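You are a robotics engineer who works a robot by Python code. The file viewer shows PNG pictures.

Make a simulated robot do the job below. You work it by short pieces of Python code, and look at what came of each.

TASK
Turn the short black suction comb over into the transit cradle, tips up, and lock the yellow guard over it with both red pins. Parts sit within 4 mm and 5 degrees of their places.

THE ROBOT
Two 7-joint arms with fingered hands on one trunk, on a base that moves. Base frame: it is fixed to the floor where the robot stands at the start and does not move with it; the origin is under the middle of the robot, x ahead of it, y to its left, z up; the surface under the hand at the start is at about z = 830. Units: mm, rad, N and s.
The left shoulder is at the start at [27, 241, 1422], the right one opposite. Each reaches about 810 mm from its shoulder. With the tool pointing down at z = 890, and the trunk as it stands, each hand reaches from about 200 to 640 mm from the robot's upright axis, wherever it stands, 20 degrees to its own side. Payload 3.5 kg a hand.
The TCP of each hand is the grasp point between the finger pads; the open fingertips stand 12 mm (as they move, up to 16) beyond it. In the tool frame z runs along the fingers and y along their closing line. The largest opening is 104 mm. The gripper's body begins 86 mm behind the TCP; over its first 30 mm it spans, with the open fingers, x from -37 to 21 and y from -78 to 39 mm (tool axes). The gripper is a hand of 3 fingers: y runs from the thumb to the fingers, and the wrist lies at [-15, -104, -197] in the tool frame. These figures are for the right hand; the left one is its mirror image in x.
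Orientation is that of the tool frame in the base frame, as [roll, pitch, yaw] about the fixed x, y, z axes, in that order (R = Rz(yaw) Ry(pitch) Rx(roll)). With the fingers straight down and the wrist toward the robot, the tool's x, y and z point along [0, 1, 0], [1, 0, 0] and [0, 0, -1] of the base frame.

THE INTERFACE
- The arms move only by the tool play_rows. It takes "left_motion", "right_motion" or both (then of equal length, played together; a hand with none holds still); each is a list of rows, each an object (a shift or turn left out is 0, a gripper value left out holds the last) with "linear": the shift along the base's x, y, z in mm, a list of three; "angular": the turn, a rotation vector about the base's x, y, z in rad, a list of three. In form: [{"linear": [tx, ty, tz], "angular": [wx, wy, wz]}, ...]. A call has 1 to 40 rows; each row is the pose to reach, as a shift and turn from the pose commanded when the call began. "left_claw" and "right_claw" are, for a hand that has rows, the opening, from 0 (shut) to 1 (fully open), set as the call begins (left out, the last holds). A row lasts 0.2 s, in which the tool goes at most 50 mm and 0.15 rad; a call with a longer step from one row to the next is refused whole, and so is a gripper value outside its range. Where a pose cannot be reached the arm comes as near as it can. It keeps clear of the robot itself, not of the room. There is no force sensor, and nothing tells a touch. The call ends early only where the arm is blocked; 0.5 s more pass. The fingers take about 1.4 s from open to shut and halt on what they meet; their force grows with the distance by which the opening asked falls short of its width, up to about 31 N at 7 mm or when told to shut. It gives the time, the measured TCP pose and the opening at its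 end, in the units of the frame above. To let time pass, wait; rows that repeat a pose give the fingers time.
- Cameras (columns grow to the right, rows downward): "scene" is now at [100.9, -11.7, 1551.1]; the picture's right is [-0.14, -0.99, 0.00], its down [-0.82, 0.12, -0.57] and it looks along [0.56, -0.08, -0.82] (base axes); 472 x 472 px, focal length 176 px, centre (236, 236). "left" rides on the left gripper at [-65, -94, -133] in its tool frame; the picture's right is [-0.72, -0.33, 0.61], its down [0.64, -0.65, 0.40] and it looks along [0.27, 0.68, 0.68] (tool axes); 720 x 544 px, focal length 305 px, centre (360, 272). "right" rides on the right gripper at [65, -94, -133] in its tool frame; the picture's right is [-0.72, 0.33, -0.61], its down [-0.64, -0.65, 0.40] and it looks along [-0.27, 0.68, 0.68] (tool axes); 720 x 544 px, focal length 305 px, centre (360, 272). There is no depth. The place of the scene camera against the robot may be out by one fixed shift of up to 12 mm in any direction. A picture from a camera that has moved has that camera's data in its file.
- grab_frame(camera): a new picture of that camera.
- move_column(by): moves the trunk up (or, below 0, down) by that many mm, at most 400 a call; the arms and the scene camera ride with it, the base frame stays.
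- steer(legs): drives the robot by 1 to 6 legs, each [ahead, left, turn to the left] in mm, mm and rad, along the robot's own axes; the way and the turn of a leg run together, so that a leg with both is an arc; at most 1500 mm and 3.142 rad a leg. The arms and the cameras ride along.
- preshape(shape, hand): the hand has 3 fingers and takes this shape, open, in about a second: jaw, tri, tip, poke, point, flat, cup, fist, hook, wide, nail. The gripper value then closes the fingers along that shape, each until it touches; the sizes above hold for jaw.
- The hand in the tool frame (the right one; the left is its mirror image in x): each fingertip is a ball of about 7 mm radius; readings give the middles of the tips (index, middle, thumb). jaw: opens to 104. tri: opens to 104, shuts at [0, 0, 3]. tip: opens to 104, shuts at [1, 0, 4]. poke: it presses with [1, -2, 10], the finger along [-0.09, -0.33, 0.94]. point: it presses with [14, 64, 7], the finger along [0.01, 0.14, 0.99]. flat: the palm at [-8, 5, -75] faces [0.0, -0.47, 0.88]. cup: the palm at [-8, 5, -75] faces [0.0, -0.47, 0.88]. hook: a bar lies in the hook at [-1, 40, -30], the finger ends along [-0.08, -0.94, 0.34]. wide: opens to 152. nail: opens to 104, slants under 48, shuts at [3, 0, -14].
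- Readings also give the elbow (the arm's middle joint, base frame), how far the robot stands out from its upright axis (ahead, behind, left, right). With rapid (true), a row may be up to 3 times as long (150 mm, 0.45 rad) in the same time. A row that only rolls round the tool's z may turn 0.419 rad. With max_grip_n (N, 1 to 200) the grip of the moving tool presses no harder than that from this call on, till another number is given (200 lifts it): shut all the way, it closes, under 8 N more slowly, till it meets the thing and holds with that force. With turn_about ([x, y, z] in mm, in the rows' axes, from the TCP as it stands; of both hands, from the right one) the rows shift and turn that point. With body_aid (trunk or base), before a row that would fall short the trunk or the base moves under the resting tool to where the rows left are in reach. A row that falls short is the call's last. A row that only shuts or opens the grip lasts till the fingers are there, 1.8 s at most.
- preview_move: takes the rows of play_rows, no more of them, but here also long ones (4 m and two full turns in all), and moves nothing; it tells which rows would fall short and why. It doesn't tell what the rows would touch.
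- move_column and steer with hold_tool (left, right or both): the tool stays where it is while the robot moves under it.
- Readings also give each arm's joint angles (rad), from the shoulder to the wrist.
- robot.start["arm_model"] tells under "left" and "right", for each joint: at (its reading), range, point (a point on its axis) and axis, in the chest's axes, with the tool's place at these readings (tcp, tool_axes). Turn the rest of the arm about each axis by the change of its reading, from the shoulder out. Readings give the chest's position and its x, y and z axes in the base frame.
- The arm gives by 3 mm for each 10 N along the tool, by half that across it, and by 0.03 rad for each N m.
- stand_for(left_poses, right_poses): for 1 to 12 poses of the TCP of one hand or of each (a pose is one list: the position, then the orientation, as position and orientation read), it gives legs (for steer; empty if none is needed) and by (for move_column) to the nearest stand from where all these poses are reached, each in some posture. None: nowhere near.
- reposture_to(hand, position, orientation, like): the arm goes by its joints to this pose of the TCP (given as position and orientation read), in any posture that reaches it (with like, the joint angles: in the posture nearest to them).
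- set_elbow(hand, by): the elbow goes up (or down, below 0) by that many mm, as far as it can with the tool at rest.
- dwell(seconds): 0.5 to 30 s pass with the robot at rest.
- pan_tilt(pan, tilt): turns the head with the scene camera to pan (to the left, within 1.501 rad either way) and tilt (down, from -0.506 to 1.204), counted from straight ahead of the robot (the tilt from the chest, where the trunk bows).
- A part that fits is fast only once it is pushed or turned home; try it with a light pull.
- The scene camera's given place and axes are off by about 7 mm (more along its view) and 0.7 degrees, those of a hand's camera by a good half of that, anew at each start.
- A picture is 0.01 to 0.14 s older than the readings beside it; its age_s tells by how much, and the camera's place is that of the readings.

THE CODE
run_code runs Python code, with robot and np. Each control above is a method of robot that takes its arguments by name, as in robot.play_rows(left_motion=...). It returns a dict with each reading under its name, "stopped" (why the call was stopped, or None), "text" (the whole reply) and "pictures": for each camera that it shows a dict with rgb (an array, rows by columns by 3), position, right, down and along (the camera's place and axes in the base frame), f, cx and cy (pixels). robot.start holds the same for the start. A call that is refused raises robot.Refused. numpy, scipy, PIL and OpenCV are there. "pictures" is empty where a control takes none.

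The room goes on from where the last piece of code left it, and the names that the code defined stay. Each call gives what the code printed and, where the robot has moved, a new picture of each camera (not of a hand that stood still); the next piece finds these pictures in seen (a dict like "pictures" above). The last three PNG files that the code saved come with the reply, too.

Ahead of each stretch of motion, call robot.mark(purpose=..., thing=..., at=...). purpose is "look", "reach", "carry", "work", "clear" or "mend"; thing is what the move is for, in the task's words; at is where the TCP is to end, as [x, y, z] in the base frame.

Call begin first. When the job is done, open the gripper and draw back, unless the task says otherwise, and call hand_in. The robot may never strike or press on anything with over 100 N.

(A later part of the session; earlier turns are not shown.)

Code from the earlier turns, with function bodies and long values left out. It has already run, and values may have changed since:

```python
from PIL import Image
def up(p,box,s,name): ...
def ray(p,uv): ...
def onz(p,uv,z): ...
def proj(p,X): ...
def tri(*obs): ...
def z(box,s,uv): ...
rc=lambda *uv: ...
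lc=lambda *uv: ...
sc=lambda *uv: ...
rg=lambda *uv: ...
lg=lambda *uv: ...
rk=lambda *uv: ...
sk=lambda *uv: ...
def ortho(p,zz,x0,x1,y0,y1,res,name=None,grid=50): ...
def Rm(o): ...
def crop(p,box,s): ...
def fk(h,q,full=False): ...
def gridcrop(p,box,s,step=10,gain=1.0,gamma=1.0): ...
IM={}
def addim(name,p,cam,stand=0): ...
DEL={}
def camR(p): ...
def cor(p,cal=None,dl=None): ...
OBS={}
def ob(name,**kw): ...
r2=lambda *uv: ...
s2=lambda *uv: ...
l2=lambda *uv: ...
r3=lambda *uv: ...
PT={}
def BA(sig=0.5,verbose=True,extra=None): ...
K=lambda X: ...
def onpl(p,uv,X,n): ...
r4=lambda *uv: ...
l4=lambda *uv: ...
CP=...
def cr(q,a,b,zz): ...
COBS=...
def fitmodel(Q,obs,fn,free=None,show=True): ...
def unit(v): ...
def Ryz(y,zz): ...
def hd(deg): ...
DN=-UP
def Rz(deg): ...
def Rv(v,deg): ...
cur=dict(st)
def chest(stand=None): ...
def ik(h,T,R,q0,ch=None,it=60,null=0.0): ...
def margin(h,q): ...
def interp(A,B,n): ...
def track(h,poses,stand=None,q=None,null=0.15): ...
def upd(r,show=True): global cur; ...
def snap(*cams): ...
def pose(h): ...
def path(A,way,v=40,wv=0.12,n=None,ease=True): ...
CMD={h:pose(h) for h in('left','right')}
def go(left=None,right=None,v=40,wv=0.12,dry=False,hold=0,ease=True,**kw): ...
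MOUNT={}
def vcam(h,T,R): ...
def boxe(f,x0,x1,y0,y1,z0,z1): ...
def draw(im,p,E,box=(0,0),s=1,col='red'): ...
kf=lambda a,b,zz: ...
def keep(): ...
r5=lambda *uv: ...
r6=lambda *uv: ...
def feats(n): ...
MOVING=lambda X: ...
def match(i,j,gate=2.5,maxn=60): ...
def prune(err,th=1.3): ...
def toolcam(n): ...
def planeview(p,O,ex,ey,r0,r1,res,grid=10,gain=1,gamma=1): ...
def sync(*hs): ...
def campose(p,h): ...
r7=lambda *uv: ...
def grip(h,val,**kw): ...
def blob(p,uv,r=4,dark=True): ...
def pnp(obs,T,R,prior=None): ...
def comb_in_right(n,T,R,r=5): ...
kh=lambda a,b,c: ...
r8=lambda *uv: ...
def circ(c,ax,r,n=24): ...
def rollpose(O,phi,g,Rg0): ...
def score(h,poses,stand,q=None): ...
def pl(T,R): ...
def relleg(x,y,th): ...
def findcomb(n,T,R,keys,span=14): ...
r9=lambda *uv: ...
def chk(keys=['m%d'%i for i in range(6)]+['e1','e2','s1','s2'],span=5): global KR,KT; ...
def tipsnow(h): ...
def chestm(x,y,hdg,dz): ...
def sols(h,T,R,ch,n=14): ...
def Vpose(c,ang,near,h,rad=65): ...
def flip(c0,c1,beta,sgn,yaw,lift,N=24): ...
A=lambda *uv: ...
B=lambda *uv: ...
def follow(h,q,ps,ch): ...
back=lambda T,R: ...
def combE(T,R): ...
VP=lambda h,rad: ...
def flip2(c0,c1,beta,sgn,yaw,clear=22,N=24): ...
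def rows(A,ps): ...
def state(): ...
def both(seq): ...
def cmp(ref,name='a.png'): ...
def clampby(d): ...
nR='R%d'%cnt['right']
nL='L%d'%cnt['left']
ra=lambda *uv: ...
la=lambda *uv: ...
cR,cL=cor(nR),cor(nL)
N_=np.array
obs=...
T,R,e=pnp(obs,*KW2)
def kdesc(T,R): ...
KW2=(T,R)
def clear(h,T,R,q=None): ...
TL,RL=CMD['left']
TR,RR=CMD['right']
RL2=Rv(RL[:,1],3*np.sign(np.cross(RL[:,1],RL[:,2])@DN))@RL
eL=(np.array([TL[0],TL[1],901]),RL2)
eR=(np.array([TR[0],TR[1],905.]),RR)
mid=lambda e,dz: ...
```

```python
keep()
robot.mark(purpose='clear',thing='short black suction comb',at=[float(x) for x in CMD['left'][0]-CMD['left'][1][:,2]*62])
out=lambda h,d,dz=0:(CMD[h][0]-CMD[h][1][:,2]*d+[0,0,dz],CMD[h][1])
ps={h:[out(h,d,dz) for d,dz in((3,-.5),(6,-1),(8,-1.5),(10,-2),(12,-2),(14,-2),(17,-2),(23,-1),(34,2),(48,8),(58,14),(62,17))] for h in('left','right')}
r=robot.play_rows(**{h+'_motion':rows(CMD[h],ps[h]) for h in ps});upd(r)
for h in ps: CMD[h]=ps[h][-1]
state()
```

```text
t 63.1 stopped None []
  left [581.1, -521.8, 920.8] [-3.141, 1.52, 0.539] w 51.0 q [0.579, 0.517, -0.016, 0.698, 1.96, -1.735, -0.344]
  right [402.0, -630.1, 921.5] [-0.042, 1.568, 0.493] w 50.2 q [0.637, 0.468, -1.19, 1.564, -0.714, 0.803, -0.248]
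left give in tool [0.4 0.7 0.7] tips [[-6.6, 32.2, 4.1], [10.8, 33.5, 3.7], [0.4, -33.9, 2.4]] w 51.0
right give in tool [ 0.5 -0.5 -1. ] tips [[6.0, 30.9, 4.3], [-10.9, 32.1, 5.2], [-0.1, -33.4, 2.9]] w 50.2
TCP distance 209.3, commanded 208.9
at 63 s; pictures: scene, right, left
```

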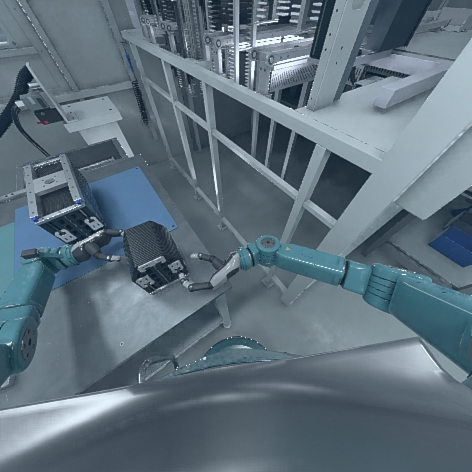

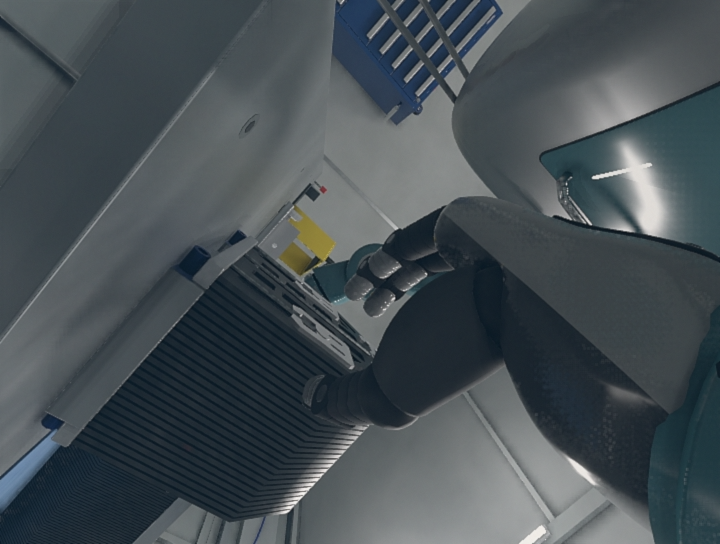

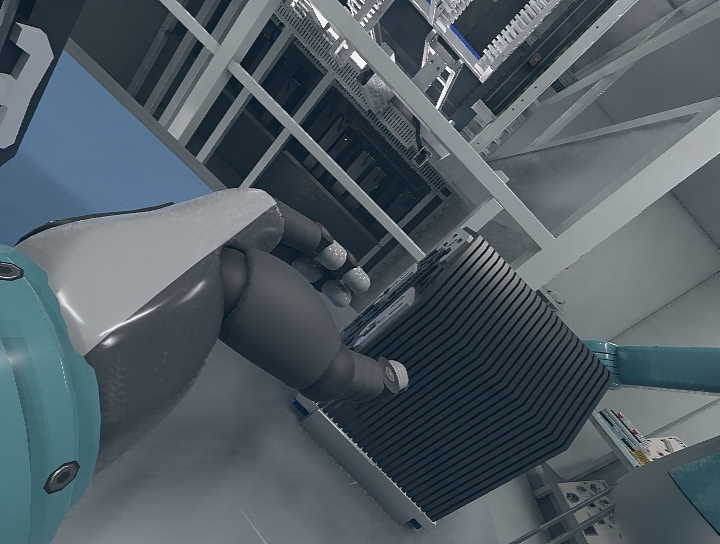

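```python
print(keep())
def MOVING(X):
    if np.hypot(X[0]-490,X[1]+610)<170 and 838<X[2]<1060: return True
    return X[0]<330 and -1000<X[1]<450 and X[2]>100 and X[0]>-400
use=['L0','L1','L7','L8','L11','L12','L13','L23','L26','L28','R0','R1','R2','R3','R8','R15','R16','R17','R27','R30','R32','S0','S2','S7','S11','S12']
use=[n for n in use if n in IM]
for n in use: print(n,IM[n]['position'],IM[n]['along'],end='; ')
import itertools,time
t0=time.time();tot={}
done={('R0','R1'),('L0','L1'),('S0','S2'),('R1','R2'),('R0','R2'),('L0','R0'),('L1','R1'),('L1','R0'),('L0','R1'),('R2','R3')}
for i,j in itertools.combinations(use,2):
    if (i,j) in done or (j,i) in done or IM[i]['along']@IM[j]['along']<0.2: continue
    if i[0]=='S' and j[0]=='S' and IM[i]['stand']==IM[j]['stand']: continue
    n=match(i,j,gate=2.5,maxn=25)
    if n: tot[i+'-'+j]=n
print(time.time()-t0,tot,len(OBS))
```

```text
['S22', 'R32', 'L28']
L0 [ 372.4  149.3 1320.3] [ 0.7  0.3 -0.7]; L1 [ 484.9   95.5 1320. ] [ 0.7  0.2 -0.7]; L7 [ 404.4 -244.2 1250.6] [ 0.7  0.2 -0.7]; L8 [ 381.3    1.3 1188.2] [ 0.6 -0.4 -0.6]; L11 [ 485.9   -2.7 1061.3] [-0.5 -0.8  0.3]; L12 [ 630.9 -407.   952.2] [-0.8 -0.5  0.3]; L13 [ 619.2 -455.9  857.8] [-0.8 -0.5  0.3]; L23 [ 664.8 -466.5  971.5] [-0.8 -0.5 -0.3]; L26 [ 601.5 -398.8 1033.3] [-0.2 -0.9 -0.3]; L28 [ 643.6 -374.6  993.1] [-0.2 -0.9 -0.3]; R0 [ 304.4  -35.8 1308.9] [ 0.7 -0.3 -0.7]; R1 [ 401.3  -83.5 1308.6] [ 0.7 -0.3 -0.7]; R2 [ 488.7 -417.7 1237. ] [ 0.2 -0.7 -0.7]; R3 [ 483.2 -520.3 1161.8] [ 0.1 -0.7 -0.7]; R8 [ 493.  -491.3 1147.5] [ 0.1 -0.8 -0.6]; R15 [ 456.5 -570.2 1188.6] [ 0.5  0.8 -0.3]; R16 [ 340.4 -897.  1080.2] [ 0.8  0.5 -0.3]; R17 [ 358.8 -846.5  985.6] [ 0.8  0.5 -0.3]; R27 [ 322.6 -743.4  975.6] [0.8 0.5 0.3]; R30 [ 378.8 -752.7  895.2] [0.2 0.9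 0.3]; R32 [ 336.4 -779.6  854.8] [0.2 0.9 0.3]; S0 [ 100.9  -11.7 1551.1] [ 0.6 -0.1 -0.8]; S2 [ 200.6  -41.2 1551.1] [ 0.6 -0.1 -0.8]; S7 [ 126.6 -373.8 1481.6] [ 0.5 -0.1 -0.8]; S11 [ 126.9 -373.9 1481.4] [ 0.5 -0.1 -0.8]; S12 [ 162.1 -586.1 1371.6] [ 0.4 -0.4 -0.8]; 33.23570728302002 {'L0-L7': 5, 'L0-L8': 5, 'L0-R15': 9, 'L0-R16': 2, 'L0-S0': 6, 'L0-S2': 3, 'L0-S7': 3, 'L0-S11': 1, 'L1-L7': 11, 'L1-L8': 4, 'L1-R15': 2, 'L1-R16': 2, 'L1-R17': 1, 'L1-S0': 2, 'L1-S2': 6, 'L1-S7': 3, 'L1-S11': 1, 'L7-L8': 9, 'L7-R0': 15, 'L7-R1': 17, 'L7-R15': 8, 'L7-R16': 3, 'L7-R17': 1, 'L7-R27': 1, 'L7-S0': 4, 'L7-S2': 2, 'L7-S7': 12, 'L7-S11': 8, 'L7-S12': 1, 'L8-L26': 2, 'L8-R0': 23, 'L8-R1': 25, 'L8-R2': 2, 'L8-R17': 1, 'L8-S0': 7, 'L8-S2': 8, 'L8-S7': 4, 'L8-S11': 4, 'L8-S12': 2, 'L11-L23': 1, 'L11-L26': 3, 'L11-L28': 3, 'L11-R3': 1, 'L11-R8': 2, 'L12-L13': 12, 'L12-L23': 4, 'L12-L26': 5, 'L12-L28': 6, 'L13-L26': 3, 'L13-L28': 2, 'L23-L28': 2, 'L23-R3': 1, 'L26-L28': 25, 'L26-R2': 1, 'L26-R3': 3, 'L26-R8': 2, 'L26-S11': 1, 'L28-R3': 3, 'L28-R8': 3, 'L28-S2': 1, 'R0-R3': 2, 'R0-R8': 1, 'R0-R15': 6, 'R0-R16': 1, 'R0-R17': 4, 'R0-R27': 1, 'R0-S0': 11, 'R0-S2': 15, 'R0-S7': 8, 'R0-S11': 6, 'R0-S12': 3, 'R1-R3': 2, 'R1-R8': 2, 'R1-R15': 1, 'R1-R16': 2, 'R1-R17': 2, 'R1-S0': 9, 'R1-S2': 11, 'R1-S7': 11, 'R1-S11': 7, 'R1-S12': 1, 'R2-R8': 25, 'R2-S0': 4, 'R2-S2': 3, 'R2-S7': 2, 'R2-S11': 2, 'R2-S12': 1, 'R3-R8': 25, 'R3-S2': 2, 'R8-S0': 3, 'R8-S7': 1, 'R15-R16': 9, 'R15-R17': 6, 'R15-R27': 4, 'R15-R30': 1, 'R15-R32': 1, 'R15-S0': 1, 'R15-S7': 2, 'R16-R17': 25, 'R16-R27': 8, 'R16-R32': 1, 'R16-S2': 2, 'R16-S7': 1, 'R16-S11': 4, 'R16-S12': 1, 'R17-R27': 7, 'R17-R30': 1, 'R17-S2': 1, 'R17-S11': 1, 'R17-S12': 2, 'R30-R32': 17, 'S0-S7': 21, 'S0-S11': 25, 'S0-S12': 2, 'S2-S7': 25, 'S2-S11': 25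, 'S2-S12': 2, 'S7-S12': 15, 'S11-S12': 19} 737
at 63 s; pictures: none, as the robot has not moved
```

```python
t0=time.time()
err=BA();print(prune(err,1.5));err=BA();print(prune(err,1.1));err=BA();print(time.time()-t0)
for i in DEL: print(i,DEL[i][:3],DEL[i][3:]*1000,end=' | ')
print()
for n in('thole','bmat_dot','matdot1','matdot2','disc','tray1','c_plateFL','k_s1','bmat_c','bmat_f'): print(n,PT[n])
fitmodel(CP,COBS,cr)
def cradleE(q):
    f=lambda a,b,c:cr(q,a,b,c);g=q
    E=boxe(f,-g['pa'],g['pa'],-g['pb'],g['pb'],g['z0'],g['z0'])
    for s in(1,-1):
        E+=boxe(f,-g['sa'],g['sa'],s*g['bo2'],s*g['bo'],g['z0'],g['zs'])+boxe(f,-g['sa'],g['sa'],s*(g['bi']+g['ch']),s*g['bi2'],g['zs'],g['zs'])+boxe(f,-g['sa'],g['sa'],s*g['bi'],s*g['bi'],g['z0'],g['zs']-g['ch'])
        E+=boxe(f,s*g['ai'],s*g['ai'],-g['fb'],g['fb'],g['z0'],g['zf']-g['ch'])+boxe(f,s*(g['ai']+g['ch']),s*g['ao'],-g['fb'],g['fb'],g['zf'],g['zf'])+boxe(f,s*g['p0'],s*g['p1'],-g['pl'],g['pl'],g['zp'],g['zp'])
    return E
gridcrop(IM['L7'],(330,295,515,490),7,gain=1.1,gamma=1.3).save('a.png')
gridcrop(IM['L8'],(200,280,415,450),6.5,gain=1.1,gamma=1.3).save('b.png')
gridcrop(IM['R1'],(68,218,292,420),6.2,gain=1.05,gamma=1.5).save('c.png')
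```

```text
scene [ 5.   0.8 -0.3] [-4.1 -6.9  2. ] sd [1.1 1.  1.1] [1.  1.  0.8]
right [ 3.3 -2.   4.5] [-3.2  0.5  2.7] sd [0.6 0.6 0.7] [0.7 0.7 0.7]
left [-3.1  4.1 -1.5] [ 1.4  6.4 -0. ] sd [0.7 0.7 0.7] [0.6 0.8 0.7]
n 737 median err 0.3649685830825218 cost 2072.5007892066233 m-n 1305
91
scene [ 5.6  0.2 -0.3] [-5.2 -7.4  1.3] sd [1.1 1.  1.1] [1.  1.  0.8]
right [ 3.5 -2.2  4.6] [-3.9  0.   2.2] sd [0.6 0.6 0.7] [0.7 0.7 0.7]
left [-3.2  4.3 -1.3] [ 1.1  6.7 -0.2] sd [0.7 0.7 0.7] [0.6 0.8 0.7]
n 646 median err 0.2922959092259195 cost 835.9675675940916 m-n 1120
29
scene [ 5.3 -0.4 -0.7] [-5.9 -7.1  1.1] sd [1.2 1.  1.1] [1.1 1.1 0.8]
right [ 3.5 -2.1  4.6] [-4.2 -0.   2. ] sd [0.6 0.6 0.7] [0.7 0.7 0.7]
left [-3.2  4.3 -1.3] [ 0.9  6.8 -0.3] sd [0.7 0.7 0.8] [0.6 0.8 0.7]
n 617 median err 0.26570583487425936 cost 675.8155681918641 m-n 1051
38.83176398277283
L0 [ 0.2  0.1 -0.4] [ 1.   0.9 -1.1] | R0 [ 0.3 -0.2 -0.1] [0.9 1.9 0.8] | S0 [-0.3 -0.2  0.1] [0.6 0.1 0.4] | L1 [-0.  -0.2  0.2] [-1.2 -0.3  0.4] | R1 [-0.6  0.6  0.1] [-1.  -1.4  1.2] | R2 [ 0.1 -0.2 -0.2] [-0.1  1.1  0.7] | S1 [-0.1  0.1  0.1] [ 0.  -0.2 -0.2] | S2 [ 0.4 -0.   0.2] [ 0.6  0.4 -0.1] | R3 [-0.6 -0.6  0.6] [-0.8  0.3 -2.4] | L11 [ 0.1  0.  -0.1] [0.6 0.2 1. ] | L12 [0.1 0.  0.2] [-0.  -0.5 -0.4] | L13 [ 0.2 -0.1 -0. ] [0.3 0.2 0.7] | L23 [-0.2  0.5 -0.2] [-0.1  0.4 -0.7] | L26 [0.4 0.5 0.2] [ 1.7 -0.3  0.9] | L28 [-0.4 -0.2 -0.1] [-1.3  0.  -0.3] | L7 [ 0.  -0.1 -0.5] [-0.1 -1.4 -0.1] | L8 [0.1 0.1 0.1] [-0.2  0.7 -0. ] | R15 [-0.  -0.1  0.4] [-0.   1.1  0.7] | R16 [ 0.2  0.  -0.3] [ 0.6 -0.7  0.3] | R17 [0.  0.  0.3] [-0.1 -1.3 -0.8] | R27 [0.1 0.  0.1] [ 0.3  0.8 -0.5] | R30 [-0.1  0.2  0.1] [ 1.5 -1.2  0.3] | R32 [ 0.3 -0.2 -0.1] [-1.6  1.3 -1.1] | R8 [-0.  -0.  -0.1] [-0.5 -0.9 -0.4] | S11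 [-0.2  0.1 -0.2] [-0.3 -0.2  0.2] | S12 [ 0.2 -0.2 -0.1] [-0.6  0.5 -0.2] | S7 [-0.   0.  -0.1] [0.1 0.2 0.2] | 
thole [459.9 182.  827.4]
bmat_dot [ 635.6 -690.   831.3]
matdot1 [770.  401.2 836.2]
matdot2 [1146.8  357.2  828.1]
disc [ 710.5 -135.5  833.6]
tray1 [469.3 134.4 835. ]
c_plateFL [536.9  31.9 841.8]
k_s1 [ 481.3 -607.9 1000.1]
bmat_c [1166.2 -249.2  828.2]
bmat_f [ 687.1 -186.6  830.4]
{'cx': 589.5, 'cy': -89.4, 'yaw': -16.1, 'z0': 845.8, 'pa': 84.8, 'pb': 102.4, 'sa': 54.0, 'bi': 66.7, 'bo': 101.2, 'zs': 888.1, 'ch': 4.0, 'bs': 80.9, 'stop': 51.5, 'fb': 65.9, 'ai': 66.0, 'ao': 80.1, 'zf': 873.2, 'pl': 38.1, 'p0': 52.1, 'p1': 65.6, 'zp': 854.1, 'bi2': 75.1, 'bo2': 86.8}
rms 0.66 [('L0', 'sa,-bi,z0', np.float64(1.8)), ('R0', '-sa,bi,z0', np.float64(1.7)), ('R0', 'ai,-fb,zf-ch', np.float64(1.7)), ('R0', 'ai,fb,zf-ch', np.float64(1.4)), ('L0', 'sa,-bi,zs-ch', np.float64(1.3)), ('R0', 'sa,bi,zs-ch', np.float64(1.2))]
at 63 s; pictures: a.png, b.png, c.png
```

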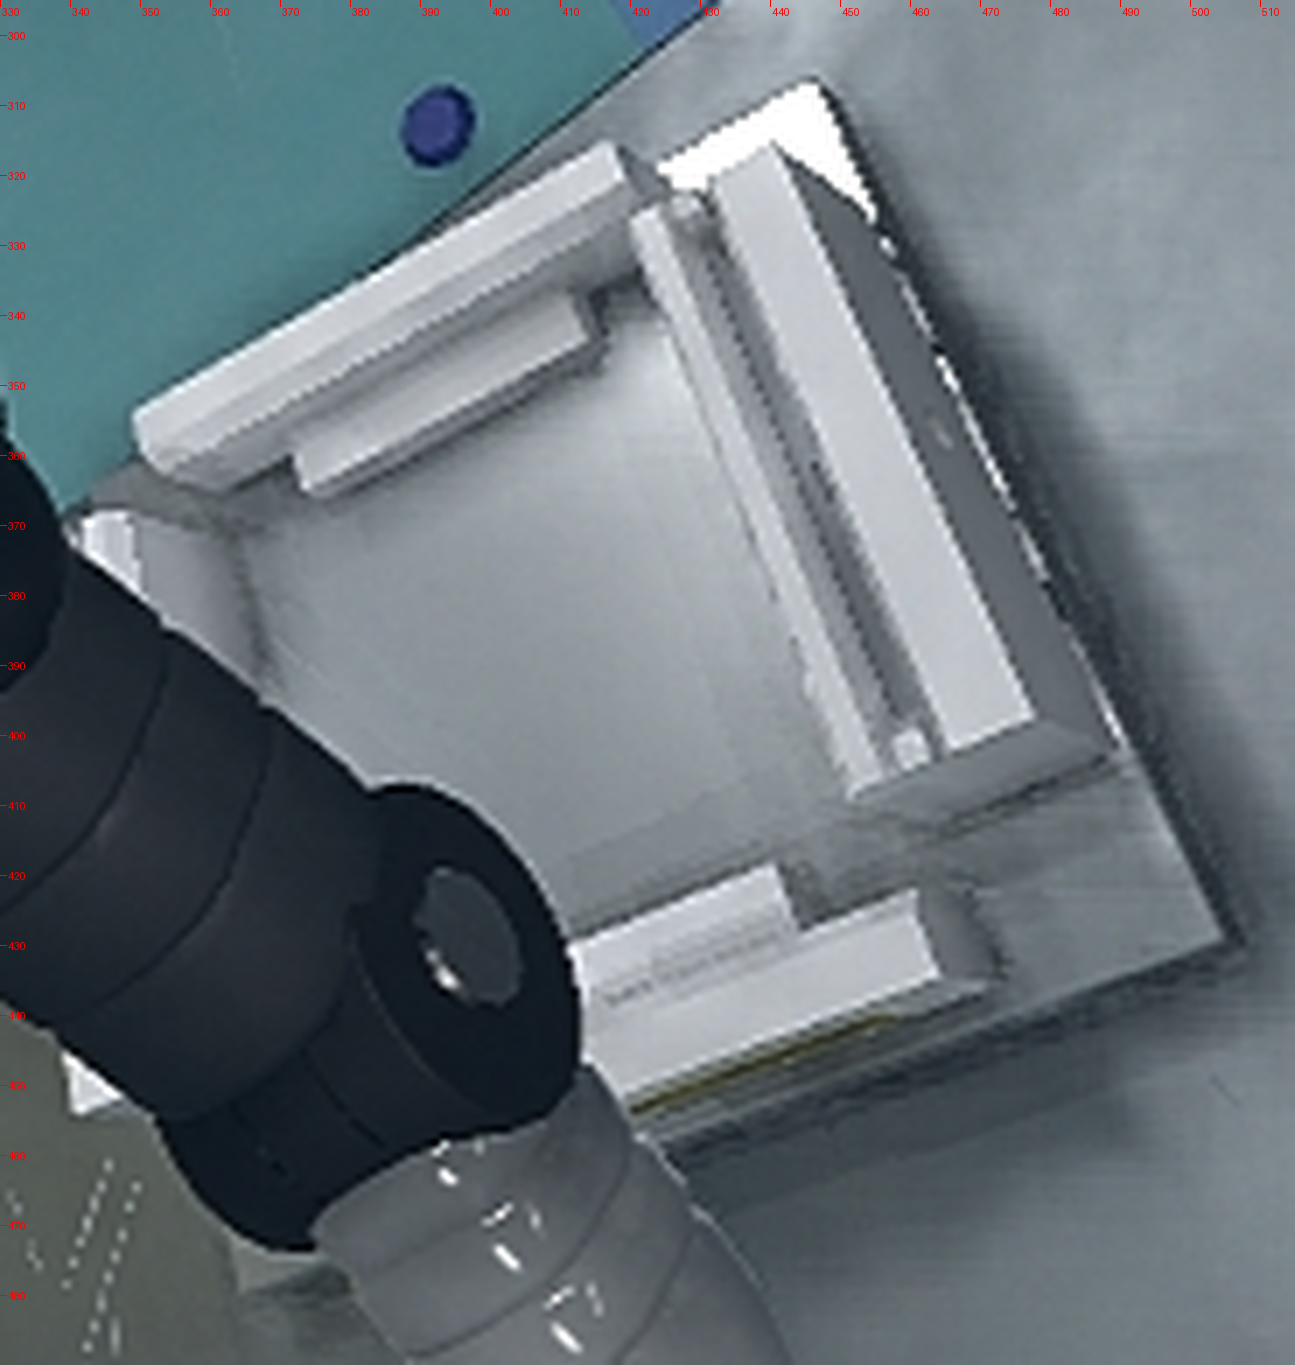

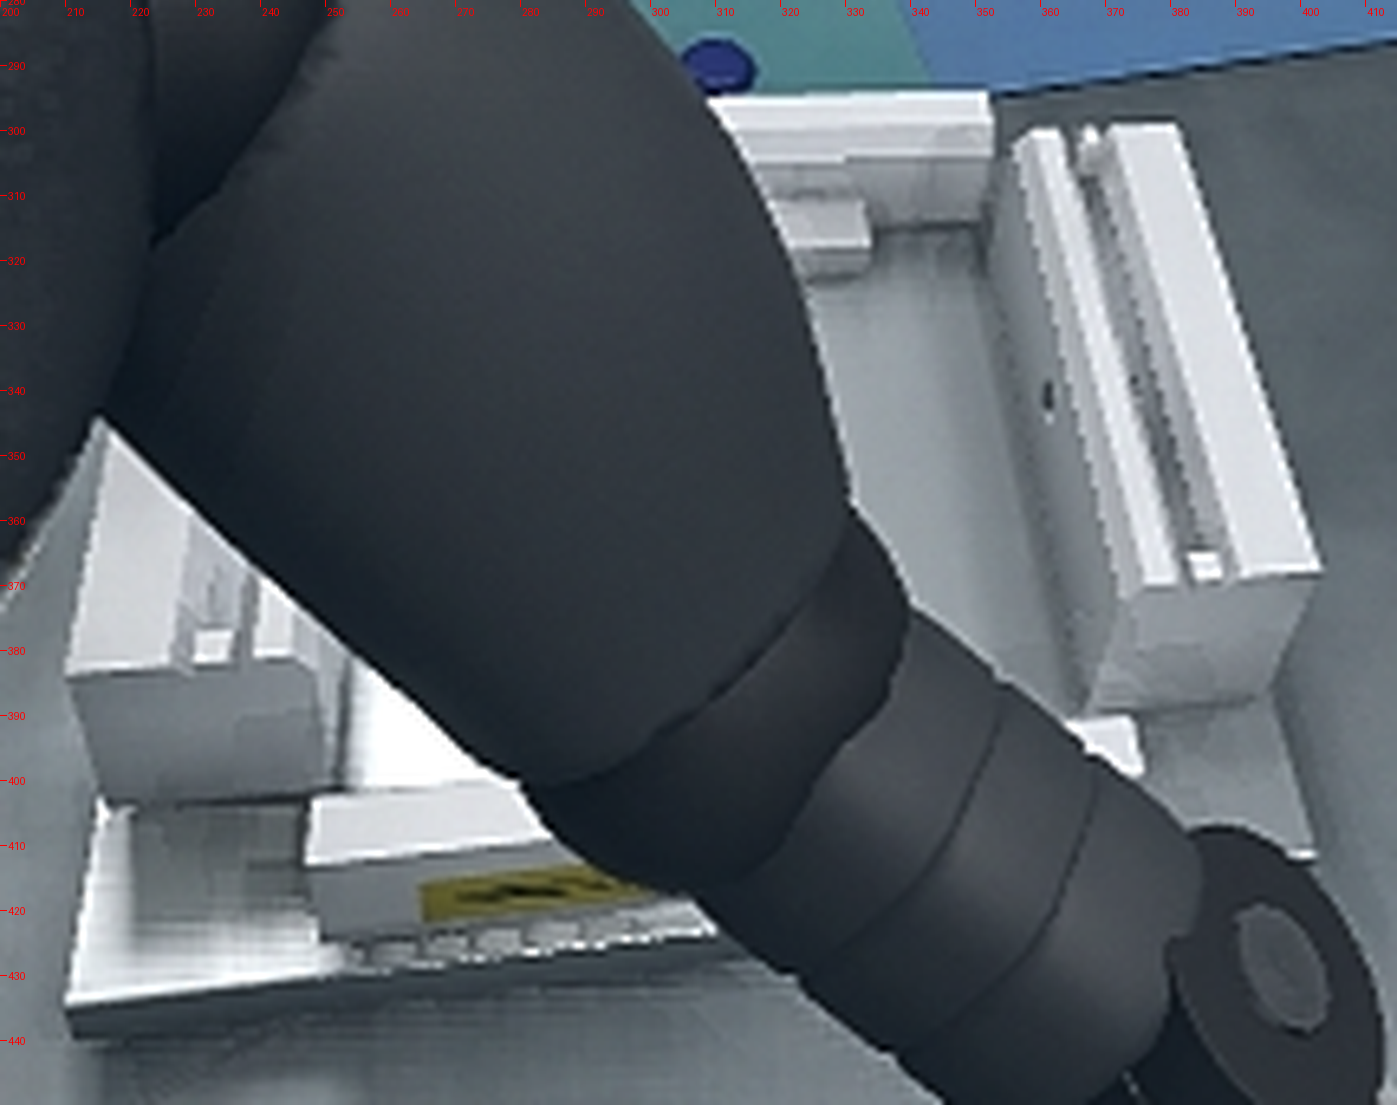

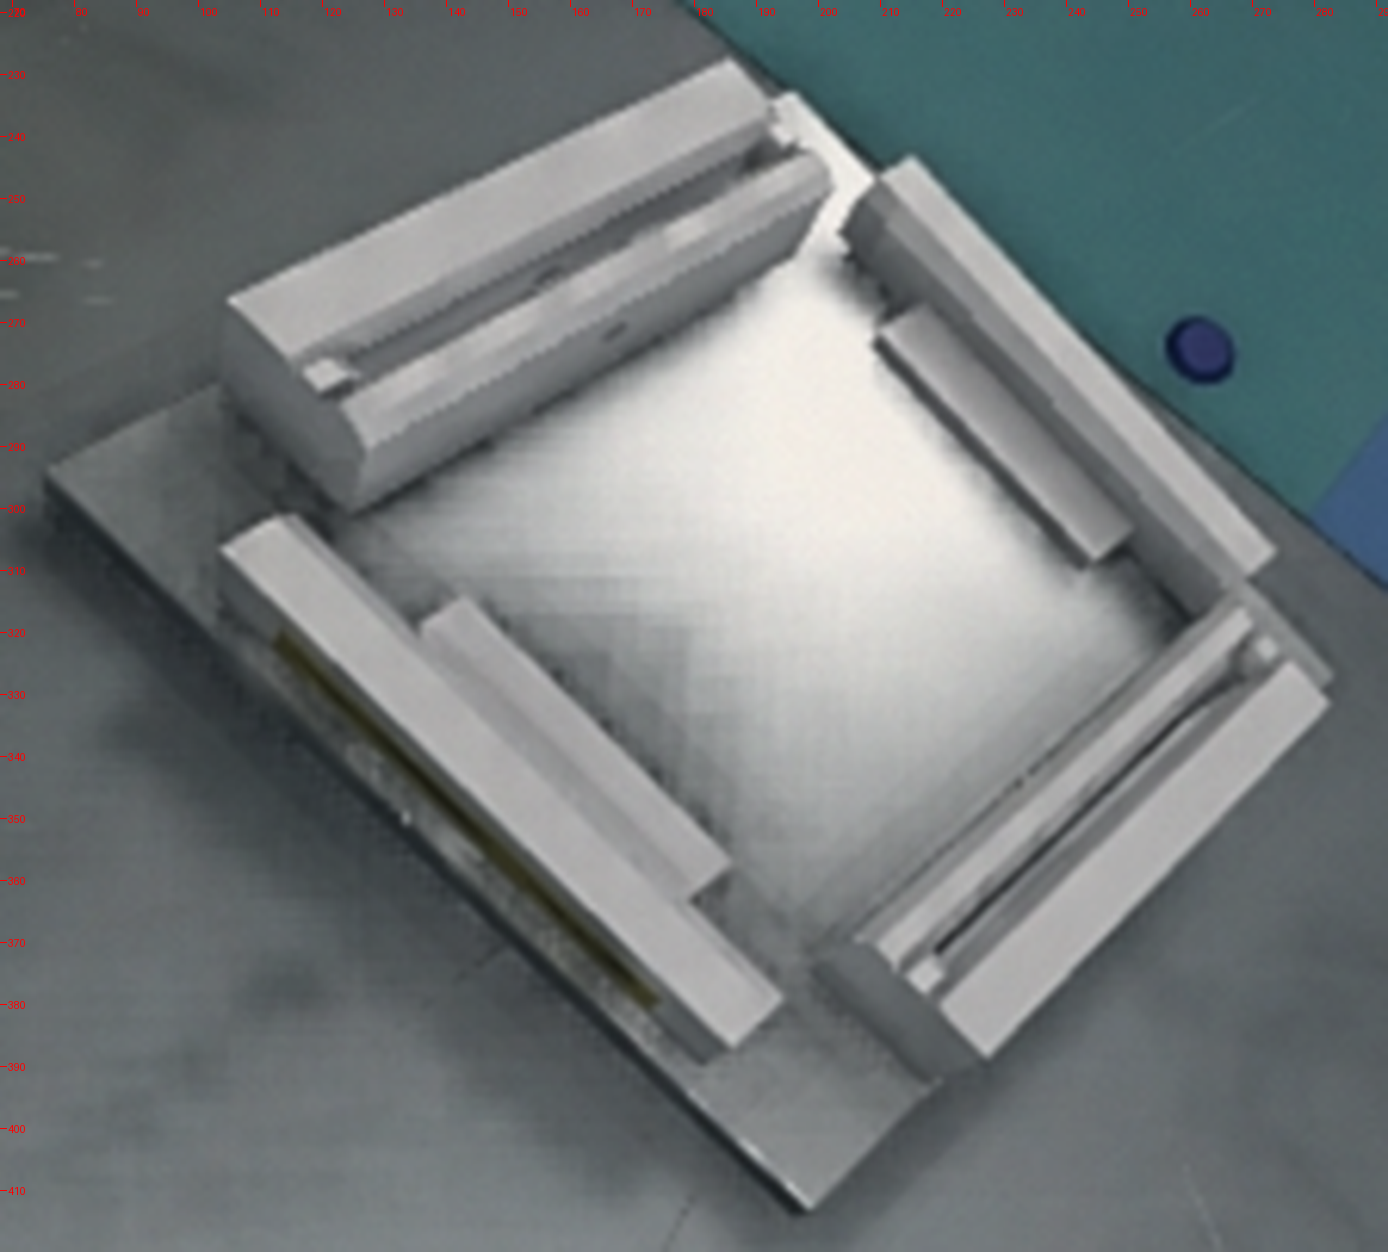

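```python
l7=lambda *uv:z((330,295),7,uv);l8=lambda *uv:z((200,280),6.5,uv);r1=lambda *uv:z((68,218),6.2,uv)
CP.update(zh=868,ha=0)
COBS+=[('L7',l7(772,141),'sa,-bo,zs'),('L7',l7(1034,716),'-sa,-bo,zs'),('L7',l7(1118,750),'-sa,-bo,z0'),('L7',l7(1226,935),'-pa,-pb,z0'),('L7',l7(813,78),'pa,-pb,z0'),
('L7',l7(708,180),'sa,-bo2,zs'),('L7',l7(947,753),'-sa,-bo2,zs'),('L7',l7(686,203),'stop,-bs,zs'),('L7',l7(909,744),'-stop,-bs,zs'),('L7',l7(656,205),'sa,-bi2,zs'),('L7',l7(880,782),'-sa,-bi2,zs'),('L7',l7(847,797),'-sa,-bi,zs-ch'),('L7',l7(631,218),'sa,-bi,zs-ch'),
('L7',l7(612,142),'ao,-fb,zf'),('L7',l7(130,412),'ao,fb,zf'),('L7',l7(169,477),'ai,fb,zf-ch'),('L7',l7(939,975),'-ao,-fb,zf'),('L7',l7(916,887),'-ai,-fb,zf-ch'),
('L7',l7(311,495),'p0,pl,zp'),('L7',l7(292,454),'p1,pl,zp'),('L7',l7(588,332),'p0,-pl,zp'),('L7',l7(569,292),'p1,-pl,zp'),('L7',l7(774,862),'-p0,-pl,zp'),('L7',l7(74,1114),'-sa,bo,zs'),('L7',l7(938,432),'ha,-bo,zh'),
('L8',l8(1176,123),'sa,-bo,zs'),('L8',l8(1323,571),'-sa,-bo,zs'),('L8',l8(1237,576),'-sa,-bo2,zs'),('L8',l8(1111,125),'sa,-bo2,zs'),('L8',l8(1177,583),'-sa,-bi2,zs'),('L8',l8(1060,128),'sa,-bi2,zs'),('L8',l8(1117,599),'-sa,-bi,zs-ch'),('L8',l8(1013,147),'sa,-bi,zs-ch'),('L8',l8(1090,712),'-sa,-bi,z0'),
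('L8',l8(64,675),'-sa,bo,zs'),('L8',l8(171,669),'-sa,bo2,zs'),('L8',l8(252,660),'-sa,bi2,zs'),('L8',l8(100,799),'-sa,bo,z0'),('L8',l8(64,1004),'-pa,pb,z0'),('L8',l8(303,866),'-ao,fb,zf'),('L8',l8(320,941),'-ao,fb,z0'),
('L8',l8(989,91),'ao,-fb,zf'),('L8',l8(994,155),'ai,-fb,zf-ch'),('L8',l8(872,247),'p0,-pl,zp'),('L8',l8(864,198),'p1,-pl,zp'),('L8',l8(1205,562),'-stop,-bs,zs'),('L8',l8(213,643),'-stop,bs,zs'),('L8',l8(1049,400),'ha,-bi,zh'),
('R1',r1(227,299),'-sa,bo,zs'),('R1',r1(731,57),'sa,bo,zs'),('R1',r1(988,1059),'-sa,-bo,zs'),('R1',r1(1331,703),'sa,-bo,zs'),('R1',r1(809,1210),'-pa,-pb,z0'),('R1',r1(46,470),'-pa,pb,z0'),
('R1',r1(219,549),'-ao,fb,zf'),('R1',r1(733,1049),'-ao,-fb,zf'),('R1',r1(913,154),'ao,fb,zf'),('R1',r1(1277,550),'ao,-fb,zf'),('R1',r1(785,998),'-ai,-fb,zf-ch'),('R1',r1(366,450),'-sa,bi,zs-ch'),('R1',r1(831,182),'sa,bi,zs-ch'),('R1',r1(348,513),'-sa,bi,z0'),
('R1',r1(878,338),'p0,pl,zp'),('R1',r1(921,305),'p1,pl,zp'),('R1',r1(1094,563),'p0,-pl,zp'),('R1',r1(1134,528),'p1,-pl,zp'),('R1',r1(463,596),'-p0,pl,zp'),('R1',r1(732,866),'-p0,-pl,zp'),
('R1',r1(322,374),'-stop,bs,zs'),('R1',r1(926,973),'-stop,-bs,zs'),('R1',r1(1266,649),'stop,-bs,zs'),('R1',r1(615,332),'ha,bi,zh'),('R1',r1(940,1007),'-sa,-bo2,zs'),('R1',r1(1289,658),'sa,-bo2,zs')]
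# the sharp outer corners also go into the adjustment
from collections import defaultdict
G=defaultdict(dict)
for i,uv,e in COBS: G[e][i]=uv
for n in [n for n in OBS if n.startswith('c_')]: del OBS[n];PT.pop(n,None)
for e,o in G.items():
    if len(o)>=3 and 'z0' not in e[-2:] or (len(o)>=3 and 'pa' in e): OBS['c_'+e]=o
err=BA();print({n:round(e,1) for n,e in err.items() if n[:2]=='c_' and e>0.8})
fitmodel(CP,COBS,cr)
W=Image.new('RGB',(1500,1100))
W.paste(draw(gridcrop(IM['R27'],(0,285,150,385),8,gain=1.3,gamma=1),cor('R27'),cradleE(CP),np.array([0,285]),8),(0,0))
W.save('a.png')
draw(gridcrop(IM['L7'],(330,295,515,490),6,gain=1.1,gamma=1.3),cor('L7'),cradleE(CP),np.array([330,295]),6).save('b.png')
```

```text
scene [ 5.1 -0.5 -0.1] [-5.8 -6.9  1.2] sd [1.1 1.  1.1] [1.1 1.1 0.8]
right [ 3.2 -2.5  4.7] [-4.4  0.3  2. ] sd [0.6 0.6 0.7] [0.7 0.7 0.7]
left [-2.8  3.7 -1.3] [ 0.6  6.6 -0.4] sd [0.6 0.6 0.7] [0.6 0.8 0.7]
n 634 median err 0.28107016352642955 cost 741.6350500512298 m-n 1164
{'c_-sa,-bi,zs-ch': np.float64(1.0), 'c_sa,-bi,zs-ch': np.float64(1.2), 'c_ai,-fb,zf-ch': np.float64(0.9), 'c_p1,pl,zp': np.float64(2.3), 'c_p1,-pl,zp': np.float64(1.1), 'c_-sa,-bo2,zs': np.float64(1.2)}
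{'cx': 587.9, 'cy': -88.6, 'yaw': -16.1, 'z0': 848.7, 'pa': 84.2, 'pb': 101.9, 'sa': 53.8, 'bi': 66.0, 'bo': 100.7, 'zs': 890.8, 'ch': 4.3, 'bs': 80.2, 'stop': 51.0, 'fb': 65.5, 'ai': 65.6, 'ao': 79.6, 'zf': 875.8, 'pl': 37.9, 'p0': 51.8, 'p1': 65.1, 'zp': 856.7, 'bi2': 74.4, 'bo2': 86.0, 'zh': 869.1, 'ha': 0.7}
rms 0.71 [('L7', 'p1,pl,zp', np.float64(2.5)), ('L7', 'ai,fb,zf-ch', np.float64(2.0)), ('L0', 'sa,-bi,z0', np.float64(2.0)), ('L7', 'sa,-bi,zs-ch', np.float64(1.8)), ('R0', '-sa,bi,z0', np.float64(1.7)), ('R0', 'ai,-fb,zf-ch', np.float64(1.7))]
at 63 s; pictures: a.png, b.png
```

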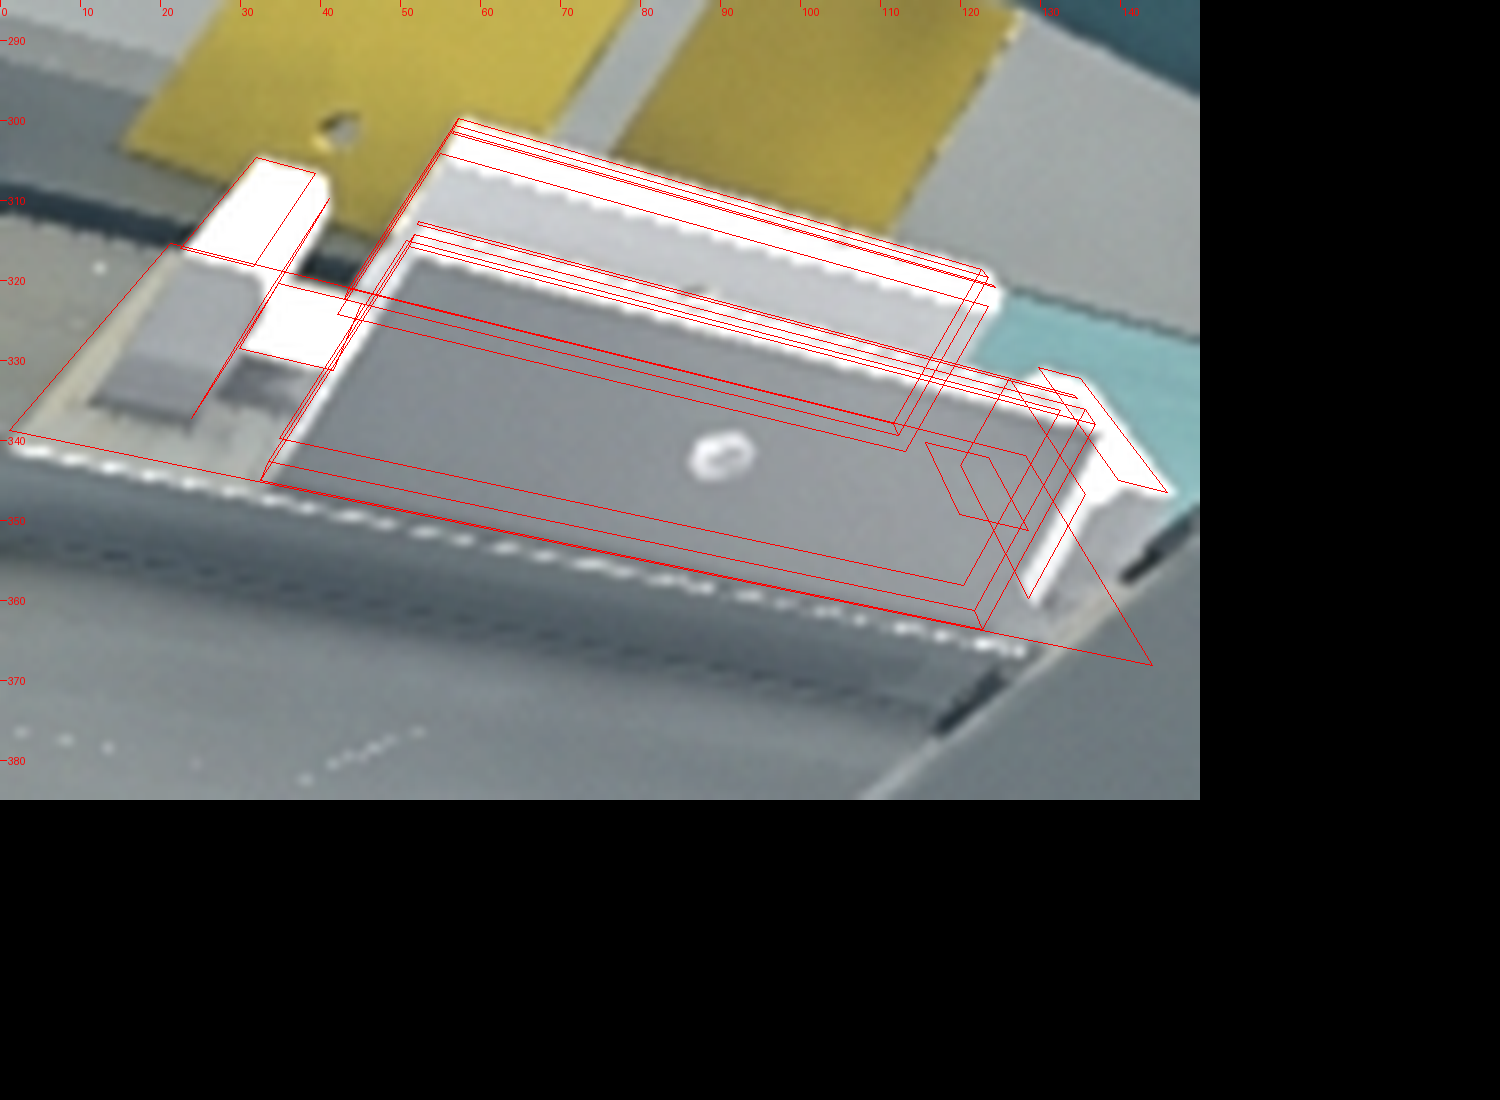

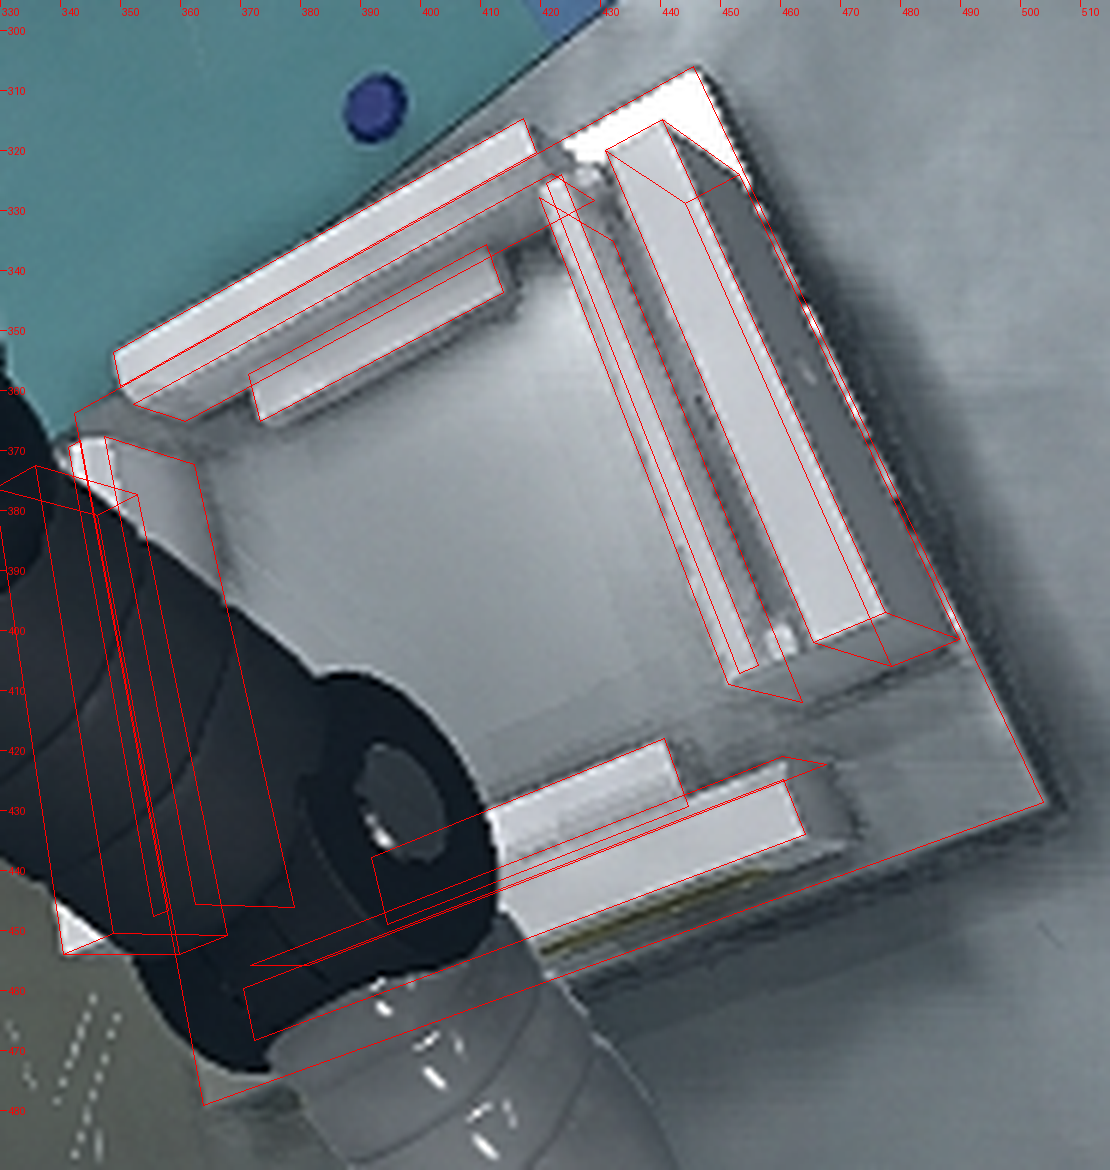

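```python
KW3=(np.array([497,-572,831.]),Rz(-12.5)@np.diag([-1.,1,-1]))
draw(gridcrop(IM['R32'],(30,220,390,530),4,20,gain=2.4,gamma=.7),cor('R32'),combE(*KW3),np.array([30,220]),4).save('a.png')
draw(gridcrop(IM['L28'],(280,215,630,540),4,20,gain=1.8,gamma=.7),cor('L28'),combE(*KW3),np.array([280,215]),4).save('b.png')
```

```text
at 63 s; pictures: a.png, b.png
```

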